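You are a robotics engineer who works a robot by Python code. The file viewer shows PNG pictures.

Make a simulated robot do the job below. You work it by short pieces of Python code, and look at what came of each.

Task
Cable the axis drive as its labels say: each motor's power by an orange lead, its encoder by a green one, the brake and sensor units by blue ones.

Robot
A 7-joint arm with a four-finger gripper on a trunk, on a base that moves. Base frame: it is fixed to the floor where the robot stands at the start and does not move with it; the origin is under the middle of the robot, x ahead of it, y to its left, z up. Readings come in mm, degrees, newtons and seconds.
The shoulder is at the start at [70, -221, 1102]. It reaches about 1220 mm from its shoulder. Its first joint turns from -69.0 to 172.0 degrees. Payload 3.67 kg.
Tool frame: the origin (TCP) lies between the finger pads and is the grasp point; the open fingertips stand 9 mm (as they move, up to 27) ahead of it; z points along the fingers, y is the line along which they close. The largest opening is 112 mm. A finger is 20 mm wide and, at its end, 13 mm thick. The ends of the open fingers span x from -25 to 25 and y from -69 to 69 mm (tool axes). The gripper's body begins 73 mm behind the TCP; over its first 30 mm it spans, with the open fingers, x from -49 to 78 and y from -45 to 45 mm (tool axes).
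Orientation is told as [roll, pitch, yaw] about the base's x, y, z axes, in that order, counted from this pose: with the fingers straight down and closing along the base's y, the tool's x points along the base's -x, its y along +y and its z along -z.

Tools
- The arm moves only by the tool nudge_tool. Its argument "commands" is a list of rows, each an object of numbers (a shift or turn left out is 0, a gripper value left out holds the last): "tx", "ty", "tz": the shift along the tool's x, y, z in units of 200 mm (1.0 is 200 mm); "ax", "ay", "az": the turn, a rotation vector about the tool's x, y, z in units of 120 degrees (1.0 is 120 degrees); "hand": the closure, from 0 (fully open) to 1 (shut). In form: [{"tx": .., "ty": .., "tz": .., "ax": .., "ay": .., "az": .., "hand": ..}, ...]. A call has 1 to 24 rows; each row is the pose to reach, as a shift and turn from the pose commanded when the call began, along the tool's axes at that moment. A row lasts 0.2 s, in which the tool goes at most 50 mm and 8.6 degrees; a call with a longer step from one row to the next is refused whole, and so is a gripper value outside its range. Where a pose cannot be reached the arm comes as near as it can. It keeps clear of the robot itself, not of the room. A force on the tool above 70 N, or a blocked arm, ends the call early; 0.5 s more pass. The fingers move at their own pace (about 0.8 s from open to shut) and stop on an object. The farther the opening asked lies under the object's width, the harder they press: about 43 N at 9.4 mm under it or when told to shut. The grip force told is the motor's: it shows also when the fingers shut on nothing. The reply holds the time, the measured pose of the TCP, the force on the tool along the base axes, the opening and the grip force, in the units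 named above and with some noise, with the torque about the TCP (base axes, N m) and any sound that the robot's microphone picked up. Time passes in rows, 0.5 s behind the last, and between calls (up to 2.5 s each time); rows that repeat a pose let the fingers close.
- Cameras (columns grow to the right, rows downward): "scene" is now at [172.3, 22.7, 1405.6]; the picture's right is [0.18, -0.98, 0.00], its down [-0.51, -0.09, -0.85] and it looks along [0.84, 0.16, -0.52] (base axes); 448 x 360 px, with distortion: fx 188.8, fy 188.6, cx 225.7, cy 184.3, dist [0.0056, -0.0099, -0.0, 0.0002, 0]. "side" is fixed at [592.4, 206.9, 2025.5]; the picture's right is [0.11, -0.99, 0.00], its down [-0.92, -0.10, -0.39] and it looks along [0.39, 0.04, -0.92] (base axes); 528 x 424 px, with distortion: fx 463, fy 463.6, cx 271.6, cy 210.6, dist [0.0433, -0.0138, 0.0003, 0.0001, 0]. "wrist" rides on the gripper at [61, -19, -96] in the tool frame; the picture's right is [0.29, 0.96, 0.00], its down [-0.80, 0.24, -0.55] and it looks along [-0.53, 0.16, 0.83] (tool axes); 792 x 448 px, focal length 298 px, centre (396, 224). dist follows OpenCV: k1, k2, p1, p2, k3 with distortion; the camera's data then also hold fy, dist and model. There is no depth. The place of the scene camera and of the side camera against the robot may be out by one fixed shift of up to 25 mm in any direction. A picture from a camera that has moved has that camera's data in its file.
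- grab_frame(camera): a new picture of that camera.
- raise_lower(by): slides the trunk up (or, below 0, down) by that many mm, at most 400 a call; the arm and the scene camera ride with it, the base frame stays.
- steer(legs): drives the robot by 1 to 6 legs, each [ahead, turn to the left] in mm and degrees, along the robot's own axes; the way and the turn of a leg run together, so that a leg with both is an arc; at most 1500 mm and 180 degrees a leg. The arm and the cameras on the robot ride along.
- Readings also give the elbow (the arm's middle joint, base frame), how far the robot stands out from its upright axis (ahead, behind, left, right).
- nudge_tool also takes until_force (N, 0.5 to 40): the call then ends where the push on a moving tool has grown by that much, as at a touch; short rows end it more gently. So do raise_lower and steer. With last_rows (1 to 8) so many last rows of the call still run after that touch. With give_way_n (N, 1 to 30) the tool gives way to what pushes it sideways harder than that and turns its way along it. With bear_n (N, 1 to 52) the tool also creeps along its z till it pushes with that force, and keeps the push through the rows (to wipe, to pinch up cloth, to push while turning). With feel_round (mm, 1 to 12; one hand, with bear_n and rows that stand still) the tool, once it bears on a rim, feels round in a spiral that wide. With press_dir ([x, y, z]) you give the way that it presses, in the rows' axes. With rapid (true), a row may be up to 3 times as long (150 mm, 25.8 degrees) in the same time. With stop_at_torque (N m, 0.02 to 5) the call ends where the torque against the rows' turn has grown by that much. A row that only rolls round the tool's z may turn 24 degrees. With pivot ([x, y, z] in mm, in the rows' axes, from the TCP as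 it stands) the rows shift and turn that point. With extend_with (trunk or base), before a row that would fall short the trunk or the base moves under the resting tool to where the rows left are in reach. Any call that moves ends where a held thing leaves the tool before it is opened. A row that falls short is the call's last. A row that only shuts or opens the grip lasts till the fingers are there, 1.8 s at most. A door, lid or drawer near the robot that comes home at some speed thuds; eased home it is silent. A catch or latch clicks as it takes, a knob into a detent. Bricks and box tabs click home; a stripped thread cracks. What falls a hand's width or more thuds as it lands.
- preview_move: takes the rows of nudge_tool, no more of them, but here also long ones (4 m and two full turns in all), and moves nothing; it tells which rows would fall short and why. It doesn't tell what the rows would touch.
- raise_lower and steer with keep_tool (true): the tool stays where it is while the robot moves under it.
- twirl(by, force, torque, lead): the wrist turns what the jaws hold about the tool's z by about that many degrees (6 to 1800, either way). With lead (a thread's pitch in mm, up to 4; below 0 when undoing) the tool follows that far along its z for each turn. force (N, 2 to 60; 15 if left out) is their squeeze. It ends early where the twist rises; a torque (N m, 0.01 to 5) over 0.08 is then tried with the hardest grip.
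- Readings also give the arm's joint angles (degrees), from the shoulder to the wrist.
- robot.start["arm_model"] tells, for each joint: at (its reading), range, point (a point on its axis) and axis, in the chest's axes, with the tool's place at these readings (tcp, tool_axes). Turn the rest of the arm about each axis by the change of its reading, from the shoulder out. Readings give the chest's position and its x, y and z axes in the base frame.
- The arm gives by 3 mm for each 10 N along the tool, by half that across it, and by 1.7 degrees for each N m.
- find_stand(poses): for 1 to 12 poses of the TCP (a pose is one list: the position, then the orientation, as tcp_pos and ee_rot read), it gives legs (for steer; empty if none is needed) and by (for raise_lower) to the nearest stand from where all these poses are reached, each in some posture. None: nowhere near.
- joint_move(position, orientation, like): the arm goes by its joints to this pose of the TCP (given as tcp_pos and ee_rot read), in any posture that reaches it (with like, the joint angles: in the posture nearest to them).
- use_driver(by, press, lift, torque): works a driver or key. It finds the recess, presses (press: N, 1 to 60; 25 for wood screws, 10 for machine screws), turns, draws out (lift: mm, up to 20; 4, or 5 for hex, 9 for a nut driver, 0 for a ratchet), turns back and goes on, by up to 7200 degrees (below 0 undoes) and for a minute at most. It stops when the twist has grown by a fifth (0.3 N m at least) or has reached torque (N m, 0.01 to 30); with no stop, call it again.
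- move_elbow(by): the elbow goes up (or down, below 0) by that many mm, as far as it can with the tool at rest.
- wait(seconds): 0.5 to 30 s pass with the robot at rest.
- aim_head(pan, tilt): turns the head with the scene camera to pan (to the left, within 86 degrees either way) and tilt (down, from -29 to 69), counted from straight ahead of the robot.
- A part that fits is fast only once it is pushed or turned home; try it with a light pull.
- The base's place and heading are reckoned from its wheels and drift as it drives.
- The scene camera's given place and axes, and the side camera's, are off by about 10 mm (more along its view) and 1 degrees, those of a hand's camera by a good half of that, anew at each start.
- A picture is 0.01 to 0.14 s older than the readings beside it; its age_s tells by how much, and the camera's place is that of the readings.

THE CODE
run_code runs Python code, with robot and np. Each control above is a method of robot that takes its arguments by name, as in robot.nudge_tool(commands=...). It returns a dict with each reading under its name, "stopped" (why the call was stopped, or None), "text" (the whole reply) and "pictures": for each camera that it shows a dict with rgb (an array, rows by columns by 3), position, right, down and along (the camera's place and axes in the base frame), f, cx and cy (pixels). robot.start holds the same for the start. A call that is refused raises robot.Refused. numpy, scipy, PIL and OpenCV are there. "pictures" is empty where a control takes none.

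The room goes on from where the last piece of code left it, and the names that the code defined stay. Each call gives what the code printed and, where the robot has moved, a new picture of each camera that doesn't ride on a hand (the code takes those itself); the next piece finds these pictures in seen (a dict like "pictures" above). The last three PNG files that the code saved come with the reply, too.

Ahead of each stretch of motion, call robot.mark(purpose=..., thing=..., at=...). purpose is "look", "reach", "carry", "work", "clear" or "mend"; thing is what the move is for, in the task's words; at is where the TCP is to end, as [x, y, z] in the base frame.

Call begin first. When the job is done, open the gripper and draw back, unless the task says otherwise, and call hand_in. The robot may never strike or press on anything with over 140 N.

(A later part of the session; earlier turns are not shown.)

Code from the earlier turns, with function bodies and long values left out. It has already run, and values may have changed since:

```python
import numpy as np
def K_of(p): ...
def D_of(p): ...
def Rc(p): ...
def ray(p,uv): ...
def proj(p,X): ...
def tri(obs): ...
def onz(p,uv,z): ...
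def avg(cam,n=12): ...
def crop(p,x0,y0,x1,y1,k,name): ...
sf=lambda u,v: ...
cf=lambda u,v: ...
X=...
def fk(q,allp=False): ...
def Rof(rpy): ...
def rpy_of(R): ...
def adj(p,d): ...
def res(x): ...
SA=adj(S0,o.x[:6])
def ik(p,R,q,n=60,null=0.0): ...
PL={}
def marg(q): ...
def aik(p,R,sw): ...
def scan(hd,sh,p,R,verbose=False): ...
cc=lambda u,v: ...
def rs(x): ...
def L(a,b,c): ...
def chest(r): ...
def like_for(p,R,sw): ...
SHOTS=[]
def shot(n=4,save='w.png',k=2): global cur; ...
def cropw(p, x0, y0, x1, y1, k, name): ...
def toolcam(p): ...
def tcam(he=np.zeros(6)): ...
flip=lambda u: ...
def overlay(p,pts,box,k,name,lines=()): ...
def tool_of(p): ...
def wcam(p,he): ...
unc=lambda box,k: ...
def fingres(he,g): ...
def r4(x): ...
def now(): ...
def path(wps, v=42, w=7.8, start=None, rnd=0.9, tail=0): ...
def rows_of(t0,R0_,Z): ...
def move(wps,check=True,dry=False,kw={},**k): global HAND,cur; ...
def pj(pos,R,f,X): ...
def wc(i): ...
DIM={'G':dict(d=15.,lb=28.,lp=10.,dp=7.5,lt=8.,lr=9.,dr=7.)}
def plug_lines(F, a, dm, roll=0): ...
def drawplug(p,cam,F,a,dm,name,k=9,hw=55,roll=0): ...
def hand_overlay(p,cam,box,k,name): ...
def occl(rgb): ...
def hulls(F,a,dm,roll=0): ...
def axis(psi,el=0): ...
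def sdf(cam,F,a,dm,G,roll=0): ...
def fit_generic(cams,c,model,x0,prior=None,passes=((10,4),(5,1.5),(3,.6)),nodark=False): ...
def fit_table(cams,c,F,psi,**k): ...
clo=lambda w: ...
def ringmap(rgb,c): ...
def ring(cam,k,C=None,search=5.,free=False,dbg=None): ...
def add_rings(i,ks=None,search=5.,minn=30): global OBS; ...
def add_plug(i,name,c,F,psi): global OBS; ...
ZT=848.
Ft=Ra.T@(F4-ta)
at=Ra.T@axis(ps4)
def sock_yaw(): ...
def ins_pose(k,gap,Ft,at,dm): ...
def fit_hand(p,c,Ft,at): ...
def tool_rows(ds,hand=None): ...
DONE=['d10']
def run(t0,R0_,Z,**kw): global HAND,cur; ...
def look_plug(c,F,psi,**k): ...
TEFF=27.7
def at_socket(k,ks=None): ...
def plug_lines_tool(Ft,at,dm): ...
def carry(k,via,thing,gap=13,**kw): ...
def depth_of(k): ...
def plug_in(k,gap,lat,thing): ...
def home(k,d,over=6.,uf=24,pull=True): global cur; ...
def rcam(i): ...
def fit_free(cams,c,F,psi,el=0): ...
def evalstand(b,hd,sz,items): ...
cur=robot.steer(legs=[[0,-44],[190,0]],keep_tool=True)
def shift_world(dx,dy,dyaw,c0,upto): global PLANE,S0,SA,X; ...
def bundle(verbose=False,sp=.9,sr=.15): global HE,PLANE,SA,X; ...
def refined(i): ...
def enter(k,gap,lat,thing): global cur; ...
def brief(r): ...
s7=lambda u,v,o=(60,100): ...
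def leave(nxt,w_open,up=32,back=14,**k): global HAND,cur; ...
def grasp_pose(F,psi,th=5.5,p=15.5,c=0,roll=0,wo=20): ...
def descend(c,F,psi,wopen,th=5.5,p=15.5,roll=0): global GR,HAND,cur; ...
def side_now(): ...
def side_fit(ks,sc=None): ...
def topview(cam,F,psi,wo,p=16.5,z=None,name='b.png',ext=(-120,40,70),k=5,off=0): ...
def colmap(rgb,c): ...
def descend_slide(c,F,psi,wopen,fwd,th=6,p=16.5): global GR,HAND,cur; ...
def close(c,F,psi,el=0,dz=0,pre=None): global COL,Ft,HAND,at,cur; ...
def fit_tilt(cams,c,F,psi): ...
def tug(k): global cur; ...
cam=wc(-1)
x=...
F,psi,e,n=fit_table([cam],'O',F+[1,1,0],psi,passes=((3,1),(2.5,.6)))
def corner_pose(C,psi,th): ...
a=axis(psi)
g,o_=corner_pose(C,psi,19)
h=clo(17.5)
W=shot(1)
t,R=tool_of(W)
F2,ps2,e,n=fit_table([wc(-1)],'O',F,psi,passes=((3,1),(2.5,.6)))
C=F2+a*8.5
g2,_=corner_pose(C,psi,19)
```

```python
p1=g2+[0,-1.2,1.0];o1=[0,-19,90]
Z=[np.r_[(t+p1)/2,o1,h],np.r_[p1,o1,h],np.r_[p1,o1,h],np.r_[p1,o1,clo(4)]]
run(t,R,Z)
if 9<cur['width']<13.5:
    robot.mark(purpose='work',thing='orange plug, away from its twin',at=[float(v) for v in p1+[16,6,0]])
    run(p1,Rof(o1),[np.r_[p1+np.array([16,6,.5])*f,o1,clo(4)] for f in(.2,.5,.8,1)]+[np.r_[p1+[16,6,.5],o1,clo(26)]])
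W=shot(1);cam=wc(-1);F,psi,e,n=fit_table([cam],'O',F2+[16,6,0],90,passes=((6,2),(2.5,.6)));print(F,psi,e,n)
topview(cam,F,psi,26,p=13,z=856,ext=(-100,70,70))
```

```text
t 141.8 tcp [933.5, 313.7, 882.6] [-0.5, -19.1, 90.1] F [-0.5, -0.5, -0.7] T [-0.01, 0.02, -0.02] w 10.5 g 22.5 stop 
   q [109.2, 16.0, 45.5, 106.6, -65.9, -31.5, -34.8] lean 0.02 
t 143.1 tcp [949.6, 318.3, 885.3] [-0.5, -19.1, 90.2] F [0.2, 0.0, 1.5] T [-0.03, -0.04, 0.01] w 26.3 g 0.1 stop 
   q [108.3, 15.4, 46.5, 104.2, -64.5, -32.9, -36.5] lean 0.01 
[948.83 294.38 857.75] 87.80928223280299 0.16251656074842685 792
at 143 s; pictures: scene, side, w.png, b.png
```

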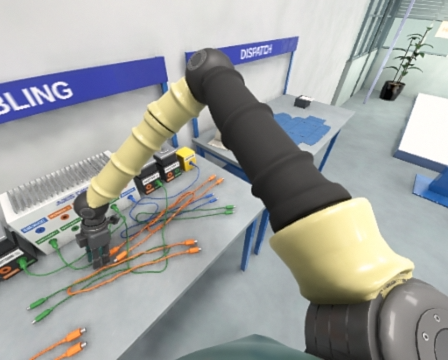

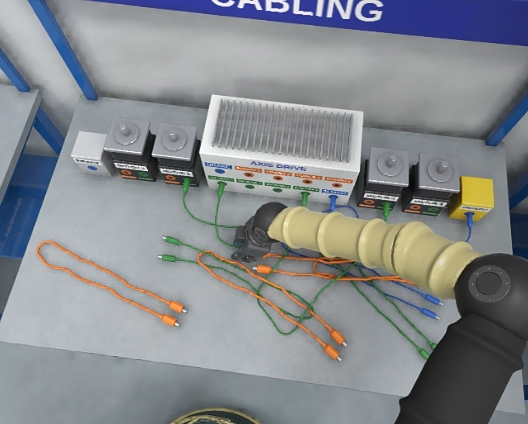

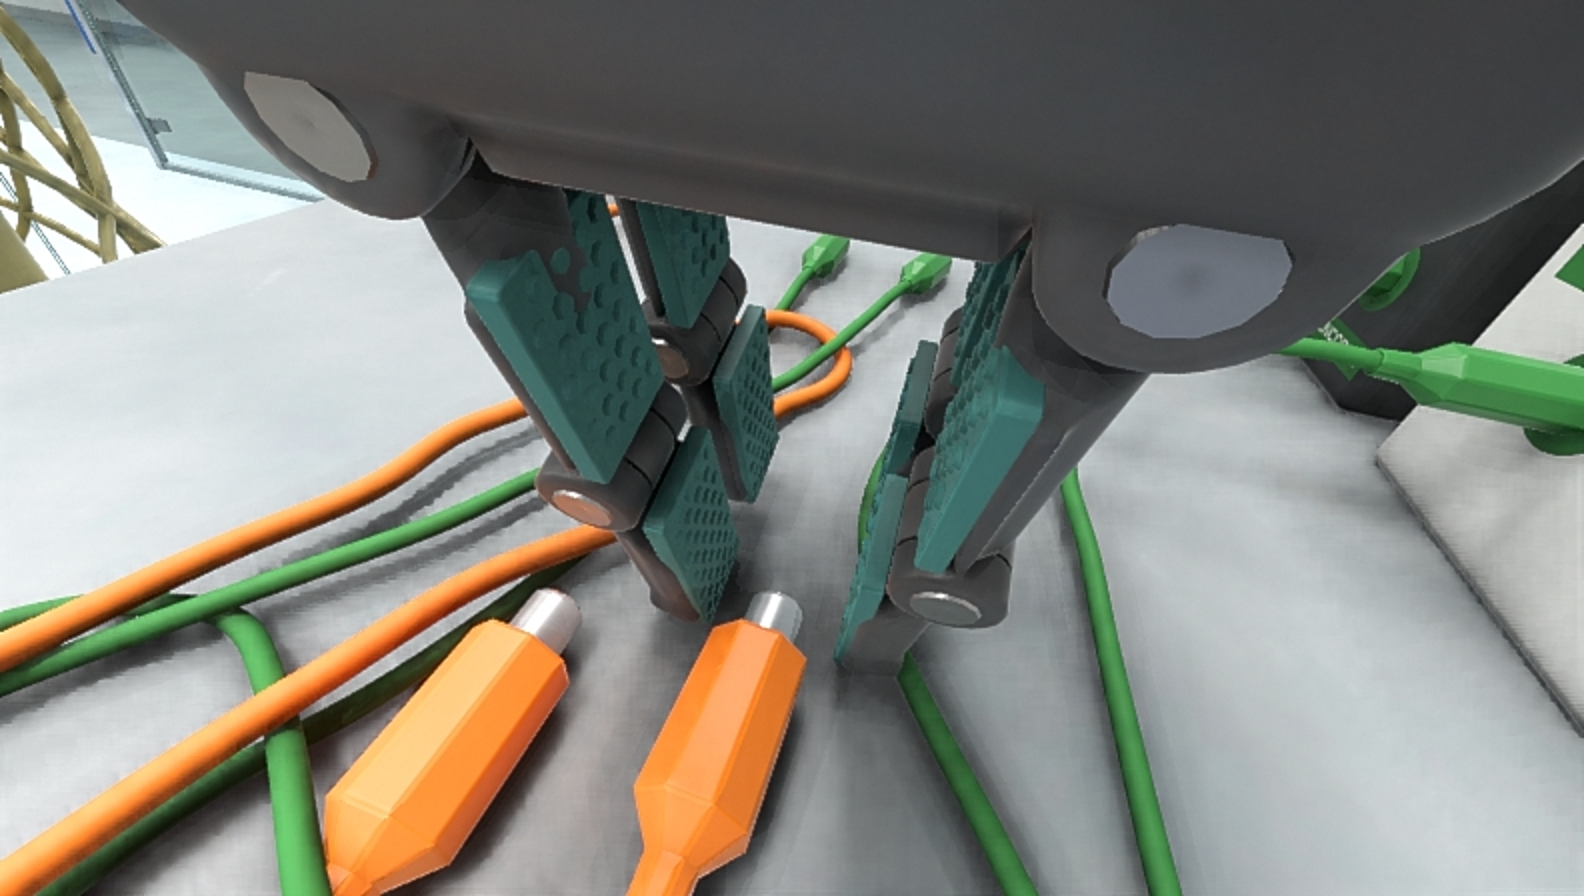

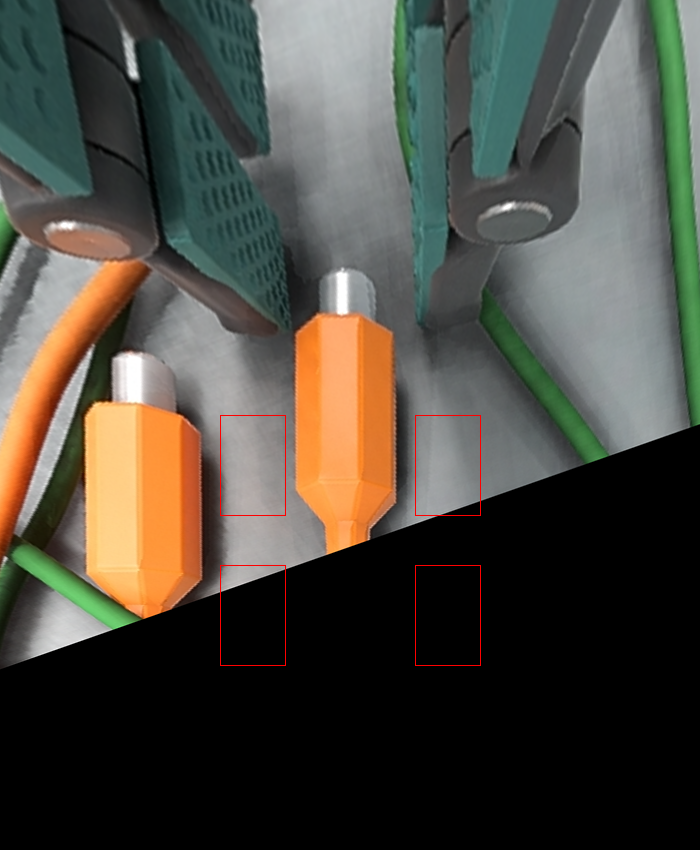

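```python
t,R=tool_of(W);a=axis(psi);s=np.cross([0,0,1.],a);F1=F+s*.6
g,o_=grasp_pose(F1,psi,th=5,p=13);C0=t+R@[25,0,TEFF];C1=g+Rof(o_)@[25,0,TEFF]
Z=[]
for f in(.04,.15,.33,.53,.73,.9,1):
    C=C1+(C0-C1)@a*(1-f)*a;C[2]=ZT+3.5;th=19+(5-19)*f**1.5;p,oo=corner_pose(C,psi,th);Z.append(np.r_[p,oo,clo(26)])
robot.mark(purpose='reach',thing='orange lead, first plug',at=[float(v) for v in g])
run(t,R,Z)
F,psi=look_plug('O',F,psi,passes=((4,1.2),(2.5,.6)));print(fit_tilt([wc(-1)],'O',F,psi));topview(wc(-1),F,psi,26,p=13,z=852)
```

```text
t 145.0 tcp [947.1, 254.5, 881.8] [0.3, -5.4, 87.7] F [0.2, 0.6, -0.3] T [-0.03, 0.02, 0.01] w 26.3 g 0.0 stop 
   q [114.2, 11.7, 39.4, 104.8, -66.9, -38.2, -30.4] lean 0.02 
plug [946.86 292.33 857.75] 87.2 fit 0.261 645 in tool [-36.55   0.85  26.03]
(array([946.86, 292.33,  87.21,  -0.  ]), np.float64(0.243))
at 145 s; pictures: scene, side, w.png, a.png, b.png
```

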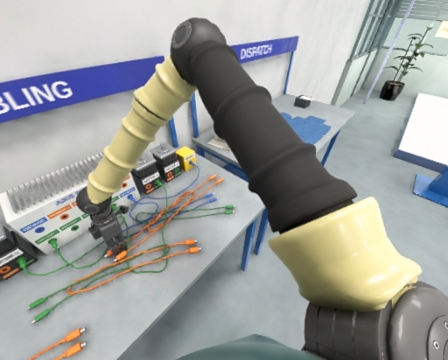

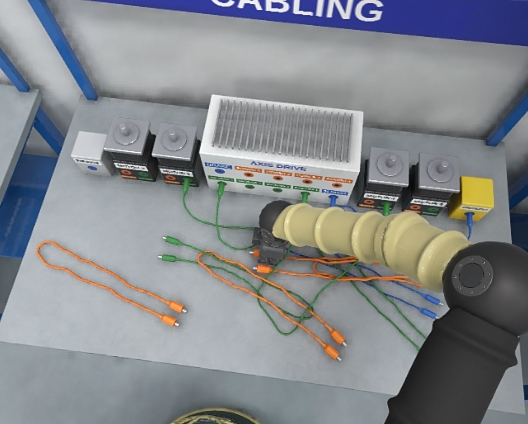

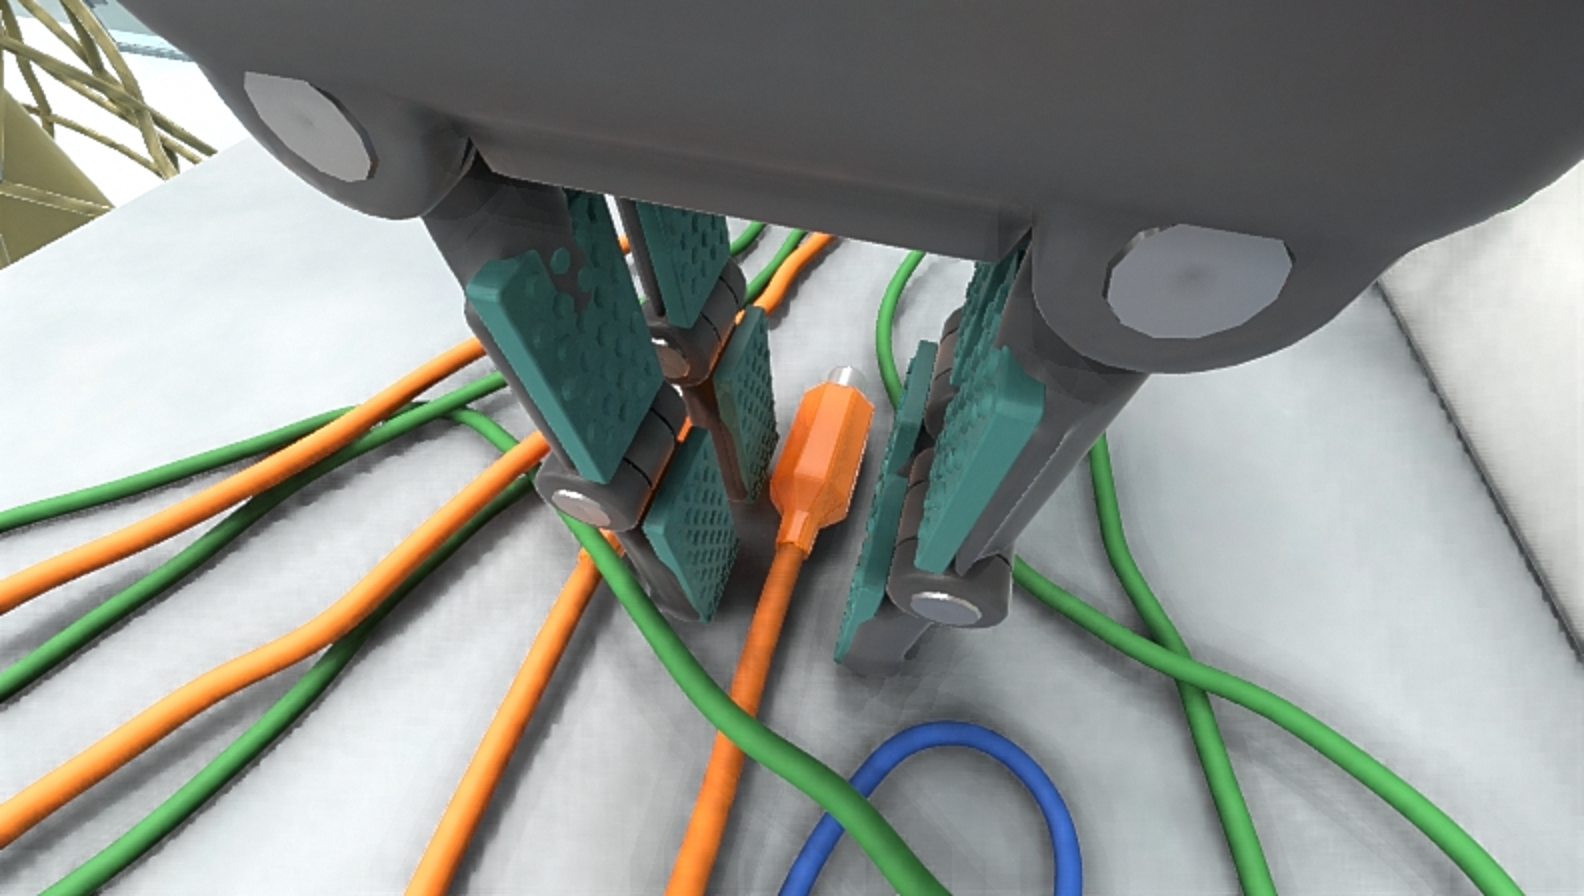

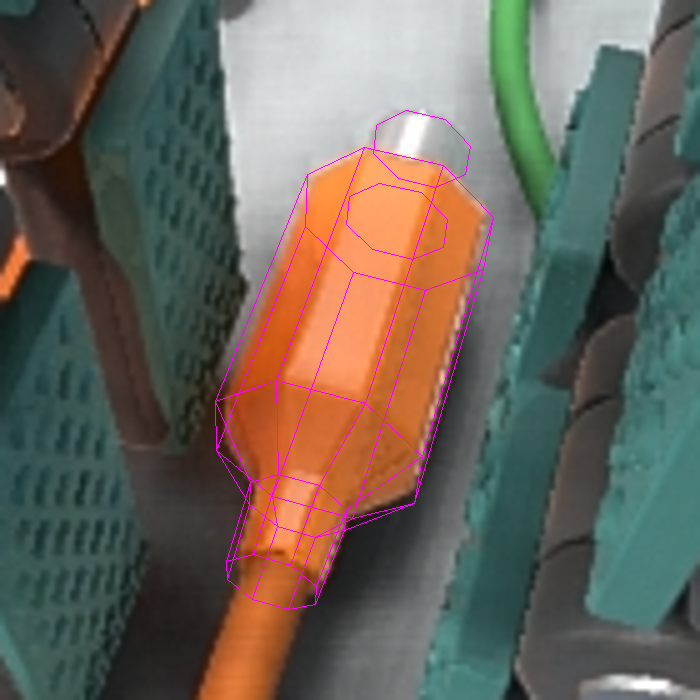

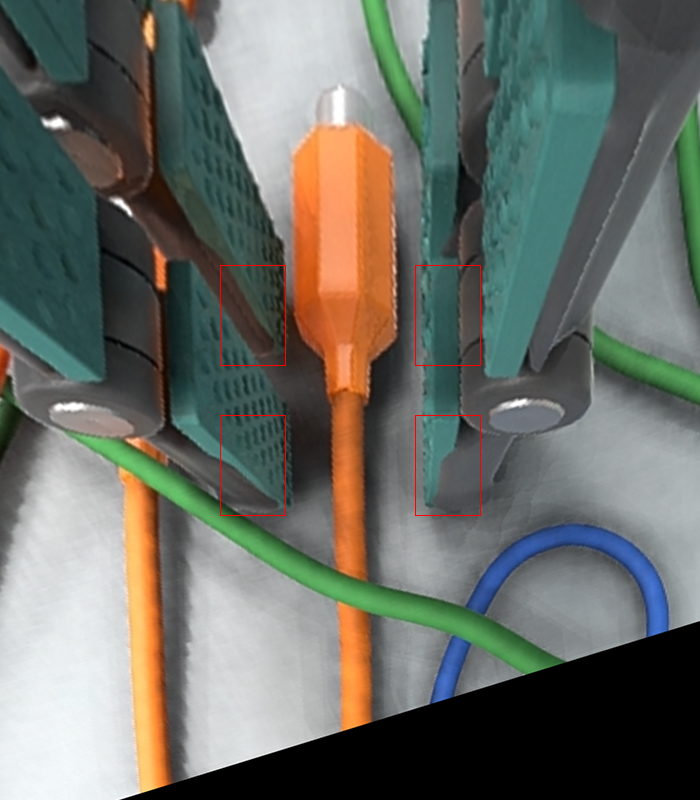

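```python
def colmap(rgb,c):
    I=rgb.astype(float);R_,G_,B_=I[...,0],I[...,1],I[...,2];s=I.max(-1)+15
    v={'G':(G_-np.maximum(R_,B_))/s/.42,'O':(R_-B_)/(s*.25+75),'B':(B_-np.maximum(R_,G_))/s/.38}[c]
    return np.clip((v-.25)/.55,0,1) if c=='O' else np.clip((v-.2)/.58,0,1)
x,e,n=fit_generic([wc(-1)],'O',lambda x:(np.r_[x[:2],ZT+9.5],axis(x[2]),dict(DIM['O'],d=x[3],lb=x[4],lt=x[5],dr=x[6]),0),np.r_[F[:2],87,19.5,30,6,9],passes=((3,1),(2.5,.6)));print(x,e,n)
DIM['O'].update(d=19.,dr=8.6)
F,psi=fit_table([wc(-1)],'O',F,psi,passes=((3,1),(2.5,.6)))[:2]
def settle(F,psi,wo,th,p):
    global cur,GR
    g,o_=grasp_pose(F,psi,th,p);t,R=tool_of(SHOTS[-1]);GR=dict(th=th,roll=0,wo=wo);h=t[2]-g[2]
    Z=[np.r_[g+[0,0,z],o_,clo(wo)] for z in np.arange(max(h-.8,1.5),-5.6,-1.3)]
    cur=robot.nudge_tool(commands=rows_of(t,R,Z),until_force=3.5);brief(cur);dzz=cur['tcp_pos'][2]-g[2];print('touch height error',round(dzz,1));return cur['stopped'] is not None and abs(dzz)<3.2
if settle(F,psi,26,6.5,15) and close('O',F,psi):
    t,R=now()
    carry('mC_p',[(t+[3,-6,45],[0,-6.5,82],1),([965,150,965],[0,-6.5,45],1),([990,30,945],[0,-6.5,5],1)],'orange lead, first plug to MOTOR 4 POWER',v=30,w=7.5)
    gap,lat=at_socket('mC_p')
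```

```text
[946.58 293.22  87.51  18.32  30.21   4.93   8.86] 0.07660070488666756 764
t 146.3 tcp [945.1, 252.0, 880.6] [-0.1, -6.7, 88.3] F [0.1, 0.6, -0.2] T [-0.04, -0.02, 0.02] w 26.3 g 0.1 stop stopped in row 4: the force on the tool changed by as much a
   q [113.8, 12.8, 39.4, 105.3, -67.0, -37.2, -31.6] lean 0.01 
touch height error 2.2
t 147.1 tcp [945.2, 251.7, 880.4] [-0.1, -6.8, 88.3] F [0.3, 0.0, 0.6] T [0.02, 0.0, 0.0] w 19.0 g 43.2 stop 
   q [113.8, 12.8, 39.4, 105.2, -67.0, -37.2, -31.7] lean 0.02 
z above contact 1.5
in hand [-40.21  -0.65  25.58] [-0.99 -0.02  0.11] fit 0.112 495
t 150.6 tcp [1040.8, 9.7, 912.9] [0.1, -6.4, -0.7] F [0.1, 0.8, -0.1] T [0.02, 0.01, 0.0] w 18.6 g 43.0 stop 
   q [121.4, 15.7, 19.9, 93.9, -47.7, -32.1, 25.2] lean 0.02 
{'d11': 49, 'd12': 75, 'd13': 28, 'mC_p': 59, 'mD_p': 90, 'mD_e': 54}
BA 24.6 233 he [-5.02  4.1  -2.83 -0.29  0.67  0.21] yaw -1.29 E [-3.82  2.48  0.44] last D [-0.14 -1.34  0.08  0.01 -0.   -0.04] res 0.43
mC_p [1108.47    9.08  893.12] gap 14.3 lat [-0.   -0.04  1.38] axis [ 1.   -0.02 -0.  ]
at 151 s; pictures: scene, side, b.png, w.png, a.png
```

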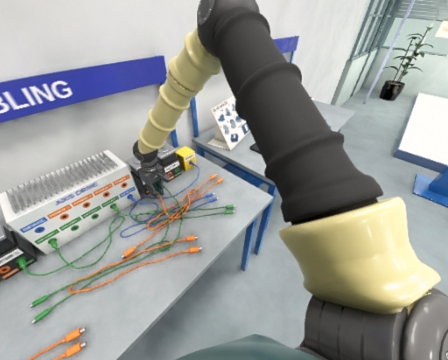

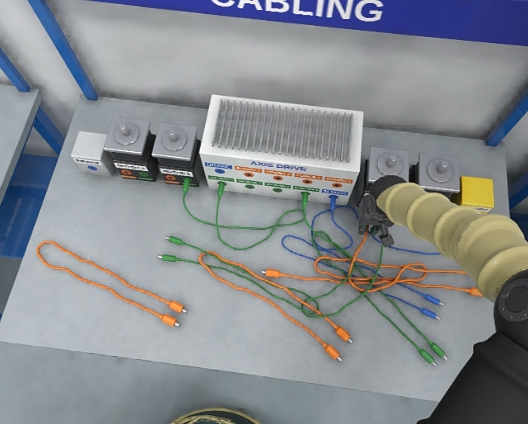

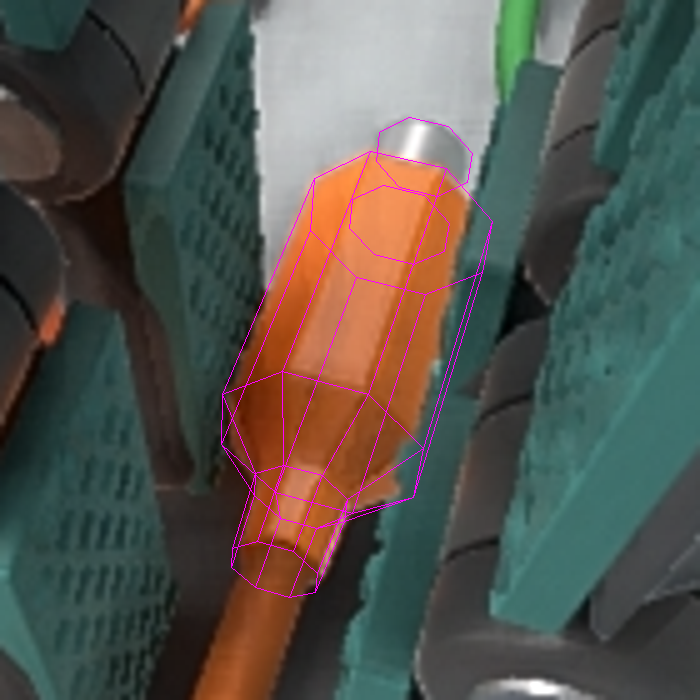

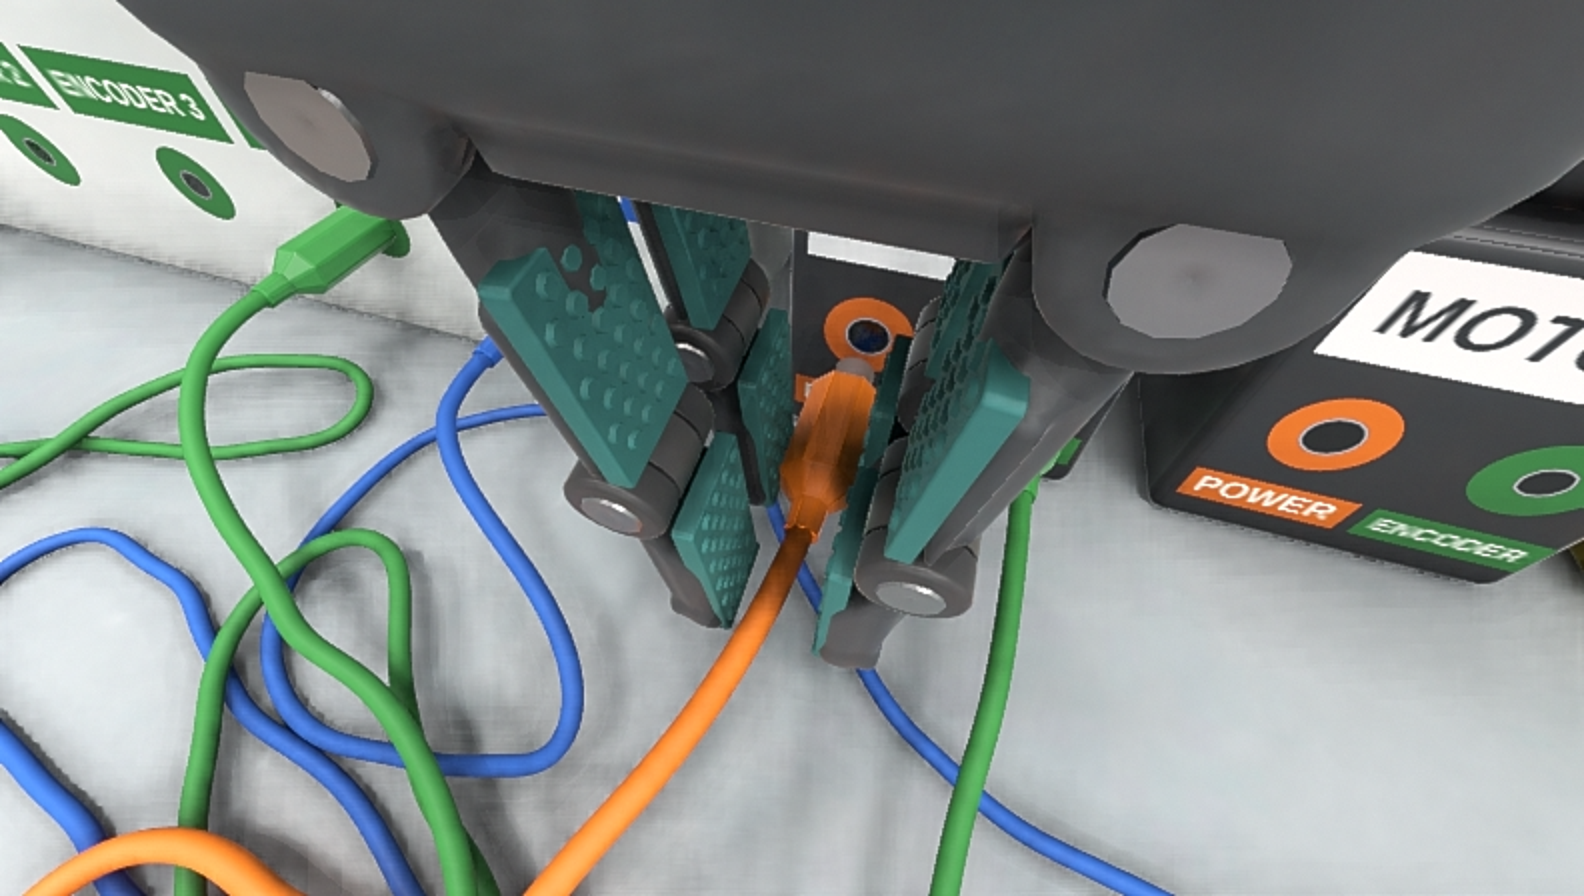

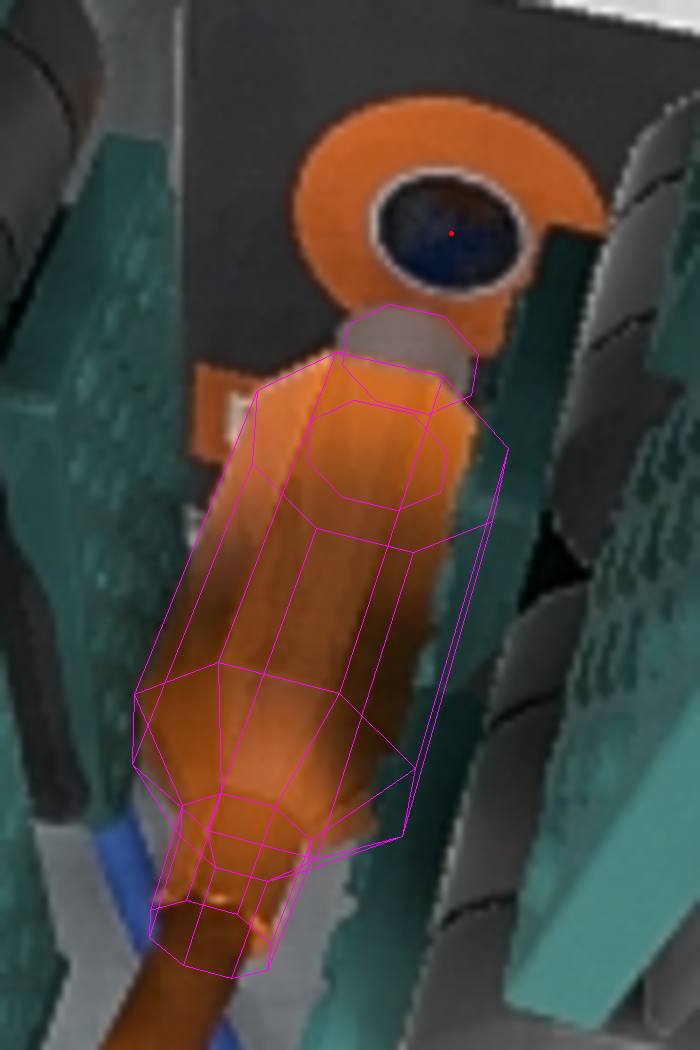

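```python
DIM['O'].update(d=18.5,lt=5.5,dr=8.8,dp=10.5)
plug_in('mC_p',gap,lat+[0,-.4,0],'orange plug into MOTOR 4 POWER')
PL['O4b']=(onz(SA,(263,272),857.5),88);sc=side_fit(['O4b','O2a','O2b','G2a','G2b','G4a','G4b','B2a','B2b']);crop(sc,150,180,510,390,4,'b.png')
```

```text
t 152.2 tcp [1053.8, 11.0, 916.0] [-0.1, -6.6, -1.0] F [-0.1, -1.7, 0.2] T [-0.05, -0.05, -0.13] w 18.6 g 43.1 stop stopped in row 6: the force on the tool changed by as much a
   q [120.7, 15.4, 20.5, 91.9, -47.0, -33.3, 24.4] lean 0.03 
depth -1.2 [-0.   -0.13  1.72]
ON RIM
O4b [899.46 257.95 857.25] 87.2 moved 6.9 e 0.16
O2a [758.28  43.48 857.25] -127.7 moved 16.1 e 0.12
O2b [713.94  67.16 857.25] -127.4 moved 1.4 e 0.11
G2a [962.86 518.23 855.25] 76.5 moved 8.1 e 0.08
G2b [911.32 526.05 855.25] 87.3 moved 0.1 e 0.08
G4a [ 745.57 -180.71  855.25] -132.1 moved 0.3 e 0.08
G4b [ 729.47 -154.93  855.25] -129.7 moved 1.0 e 0.08
B2a [ 870.7  -176.32  854.4 ] -111.5 moved 4.6 e 0.13
B2b [ 835.74 -166.82  854.4 ] -110.7 moved 5.0 e 0.13
at 152 s; pictures: scene, side, w.png, a.png, b.png
```

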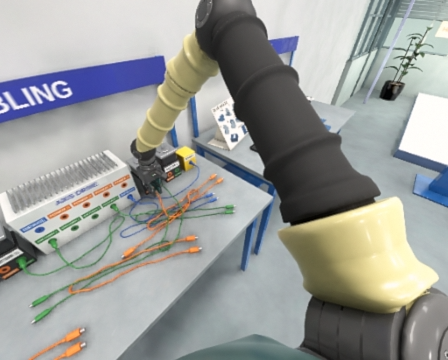

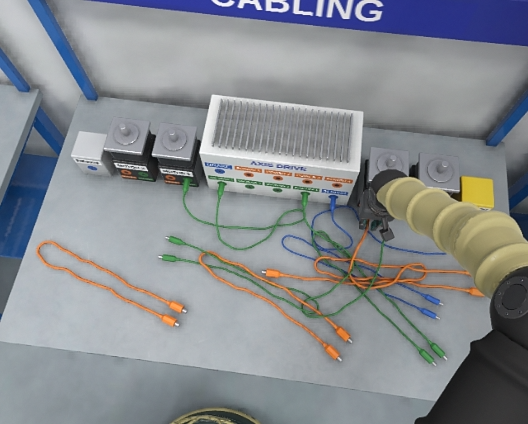

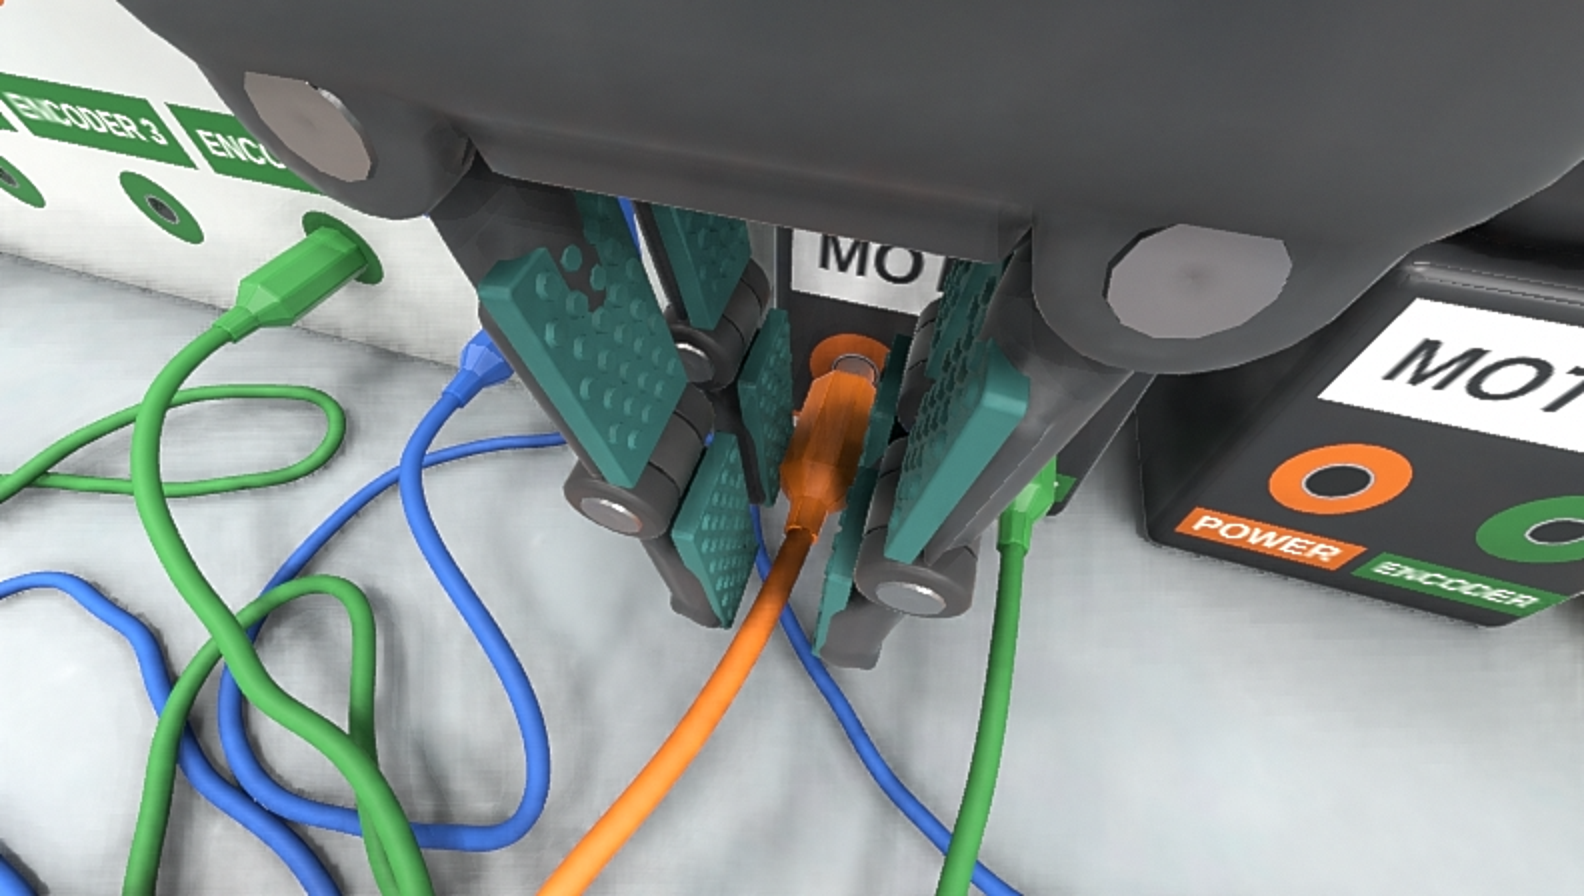

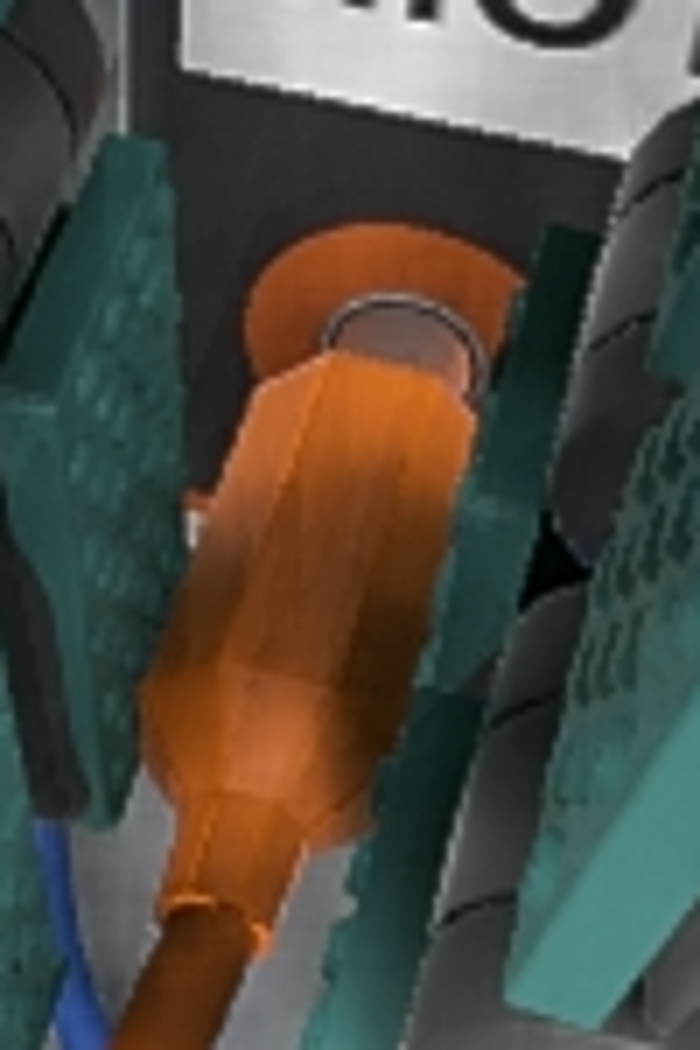

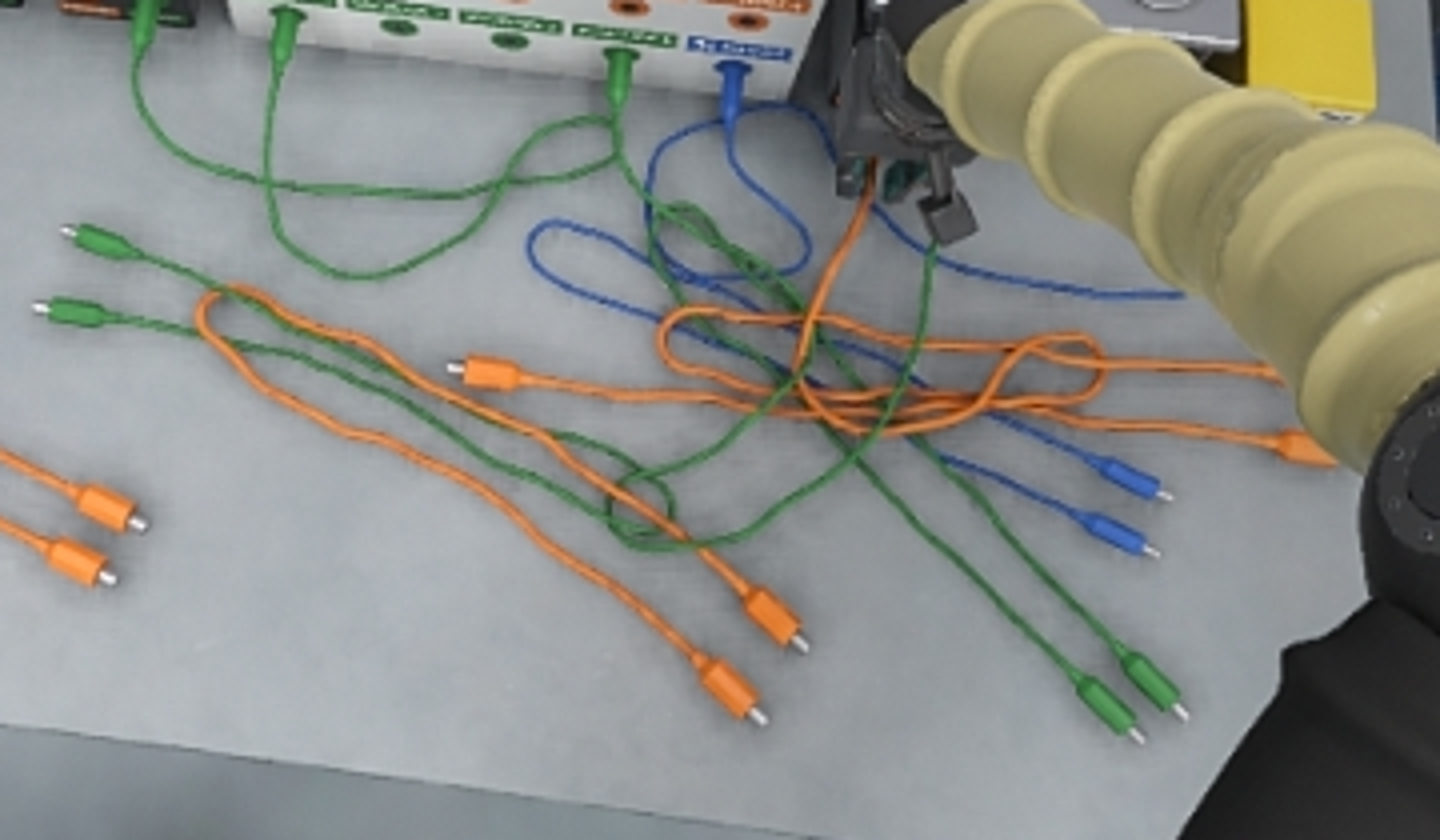

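```python
def again(k,d):
    global cur
    n_=axis(sock_yaw());R=now()[1];f=np.array(cur['contact_force']);fl=f-(f@n_)*n_;side=fl/4*(np.linalg.norm(fl)>1.2);L=7-d
    cur=robot.nudge_tool(commands=tool_rows([R.T@(n_*s+side) for s in np.linspace(1.3,L,int(L/1.5)+1)]),until_force=10);brief(cur)
    d2,l,R=depth_of(k);print('depth',round(d2,1),l);return d2
def plug_in(k,gap,lat,thing,d=None):
    if d is None:d=enter(k,gap,lat,thing)
    if d<3 and np.linalg.norm(cur['contact_force'][1:])>1.:d=again(k,d)
    if d<2.5:
        W=shot(1);cropw(W,370,135,470,285,7,'a.png');print('ON RIM');return False
    ok=home(k,d)
    if ok:DONE.append(k)
    else:W=shot(1);cropw(W,370,135,470,285,7,'a.png')
    print('seated',ok);return ok
if plug_in('mC_p',0,0,'',d=-0.5):
    add_rings(-1,minn=22);bundle();t,R=refined(-1);print('socket in tool',R.T@(X['mC_p']-t),Ft)
```

```text
t 153.8 tcp [1059.6, 10.8, 915.2] [0.0, -6.5, -1.1] F [-6.3, -1.3, 3.1] T [-0.06, -0.05, -0.12] w 18.6 g 42.3 stop 
   q [120.2, 15.3, 20.9, 90.8, -46.5, -34.1, 24.0] lean 0.03 
depth 4.1 [0.   0.14 1.08]
t 155.8 tcp [1065.3, 10.0, 917.7] [0.0, -5.5, -1.0] F [-26.3, 0.6, 2.9] T [0.04, 0.38, -0.08] w 18.6 g 42.9 stop 
   q [119.2, 15.3, 21.8, 88.8, -45.4, -36.3, 22.5] lean 0.1 ['heard: snap']
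depth 9.4 [-0.01 -0.6   1.01] snap True
t 156.5 tcp [1064.8, 10.2, 915.7] [0.0, -6.3, -1.0] F [4.0, -1.0, -1.8] T [-0.03, 0.09, -0.14] w 18.6 g 43.1 stop 
   q [120.0, 15.2, 21.0, 90.0, -45.9, -34.5, 23.4] lean 0.05 
pull 4.0 depth 9.4
seated True
BA 25.8 245 he [-5.01  4.09 -2.83 -0.3   0.67  0.2 ] yaw -1.28 E [-4.05  2.52  0.45] last D [ 0.98 -0.38  0.33  0.01 -0.02 -0.04] res 0.35
socket in tool [-41.36  -0.08  25.97] [-40.21  -0.65  25.58]
at 157 s; pictures: scene, side, a.png
```

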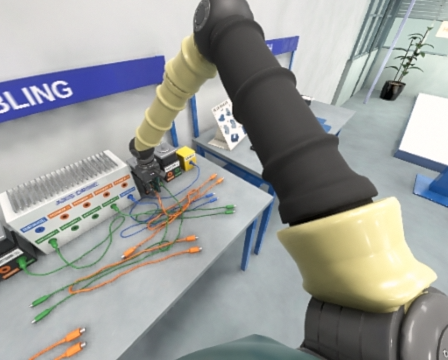

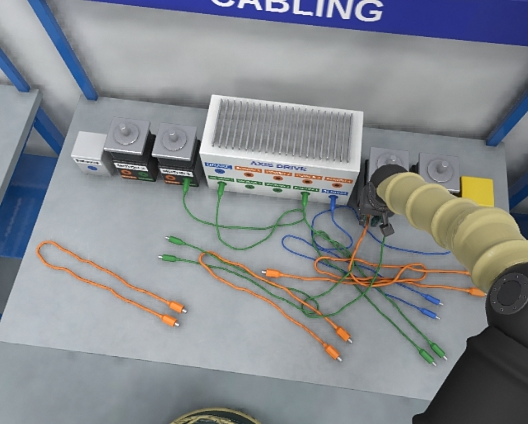

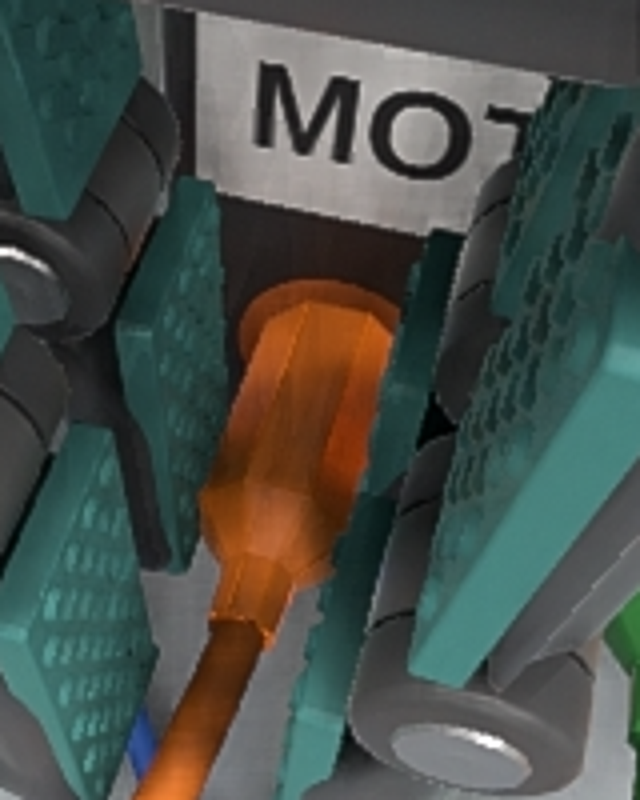

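```python
_close=close
def close(*a_,**k_):
    global at
    ok=_close(*a_,**k_);Ft[1]=0.;at[1]=0.;at/=np.linalg.norm(at);return ok
F,psi=PL['O4b'];g,o_=grasp_pose(F,psi,th=5,p=13)
robot.mark(purpose='reach',thing='orange lead, second plug',at=[float(v) for v in g])
leave([([1010,50,975],[0,-6,15],clo(28)),(g+[8,-12,70],[0,-5,psi-6],clo(28)),(g+[0,0,30],o_,clo(28))],28,v=42)
F,psi=look_plug('O',F,psi);topview(wc(-1),F,psi,28,p=13)
```

```text
t 159.9 tcp [897.9, 217.8, 909.2] [-0.3, -5.3, 87.4] F [0.5, 0.6, 0.6] T [-0.04, 0.0, -0.03] w 28.2 g 0.0 stop 
   q [120.1, 15.3, 35.7, 113.8, -69.1, -35.1, -27.6] lean 0.01 
plug [899.06 256.02 857.25] 87.1 fit 0.095 780 in tool [-35.35  -0.85  53.85]
at 160 s; pictures: scene, side, w.png, a.png, b.png
```

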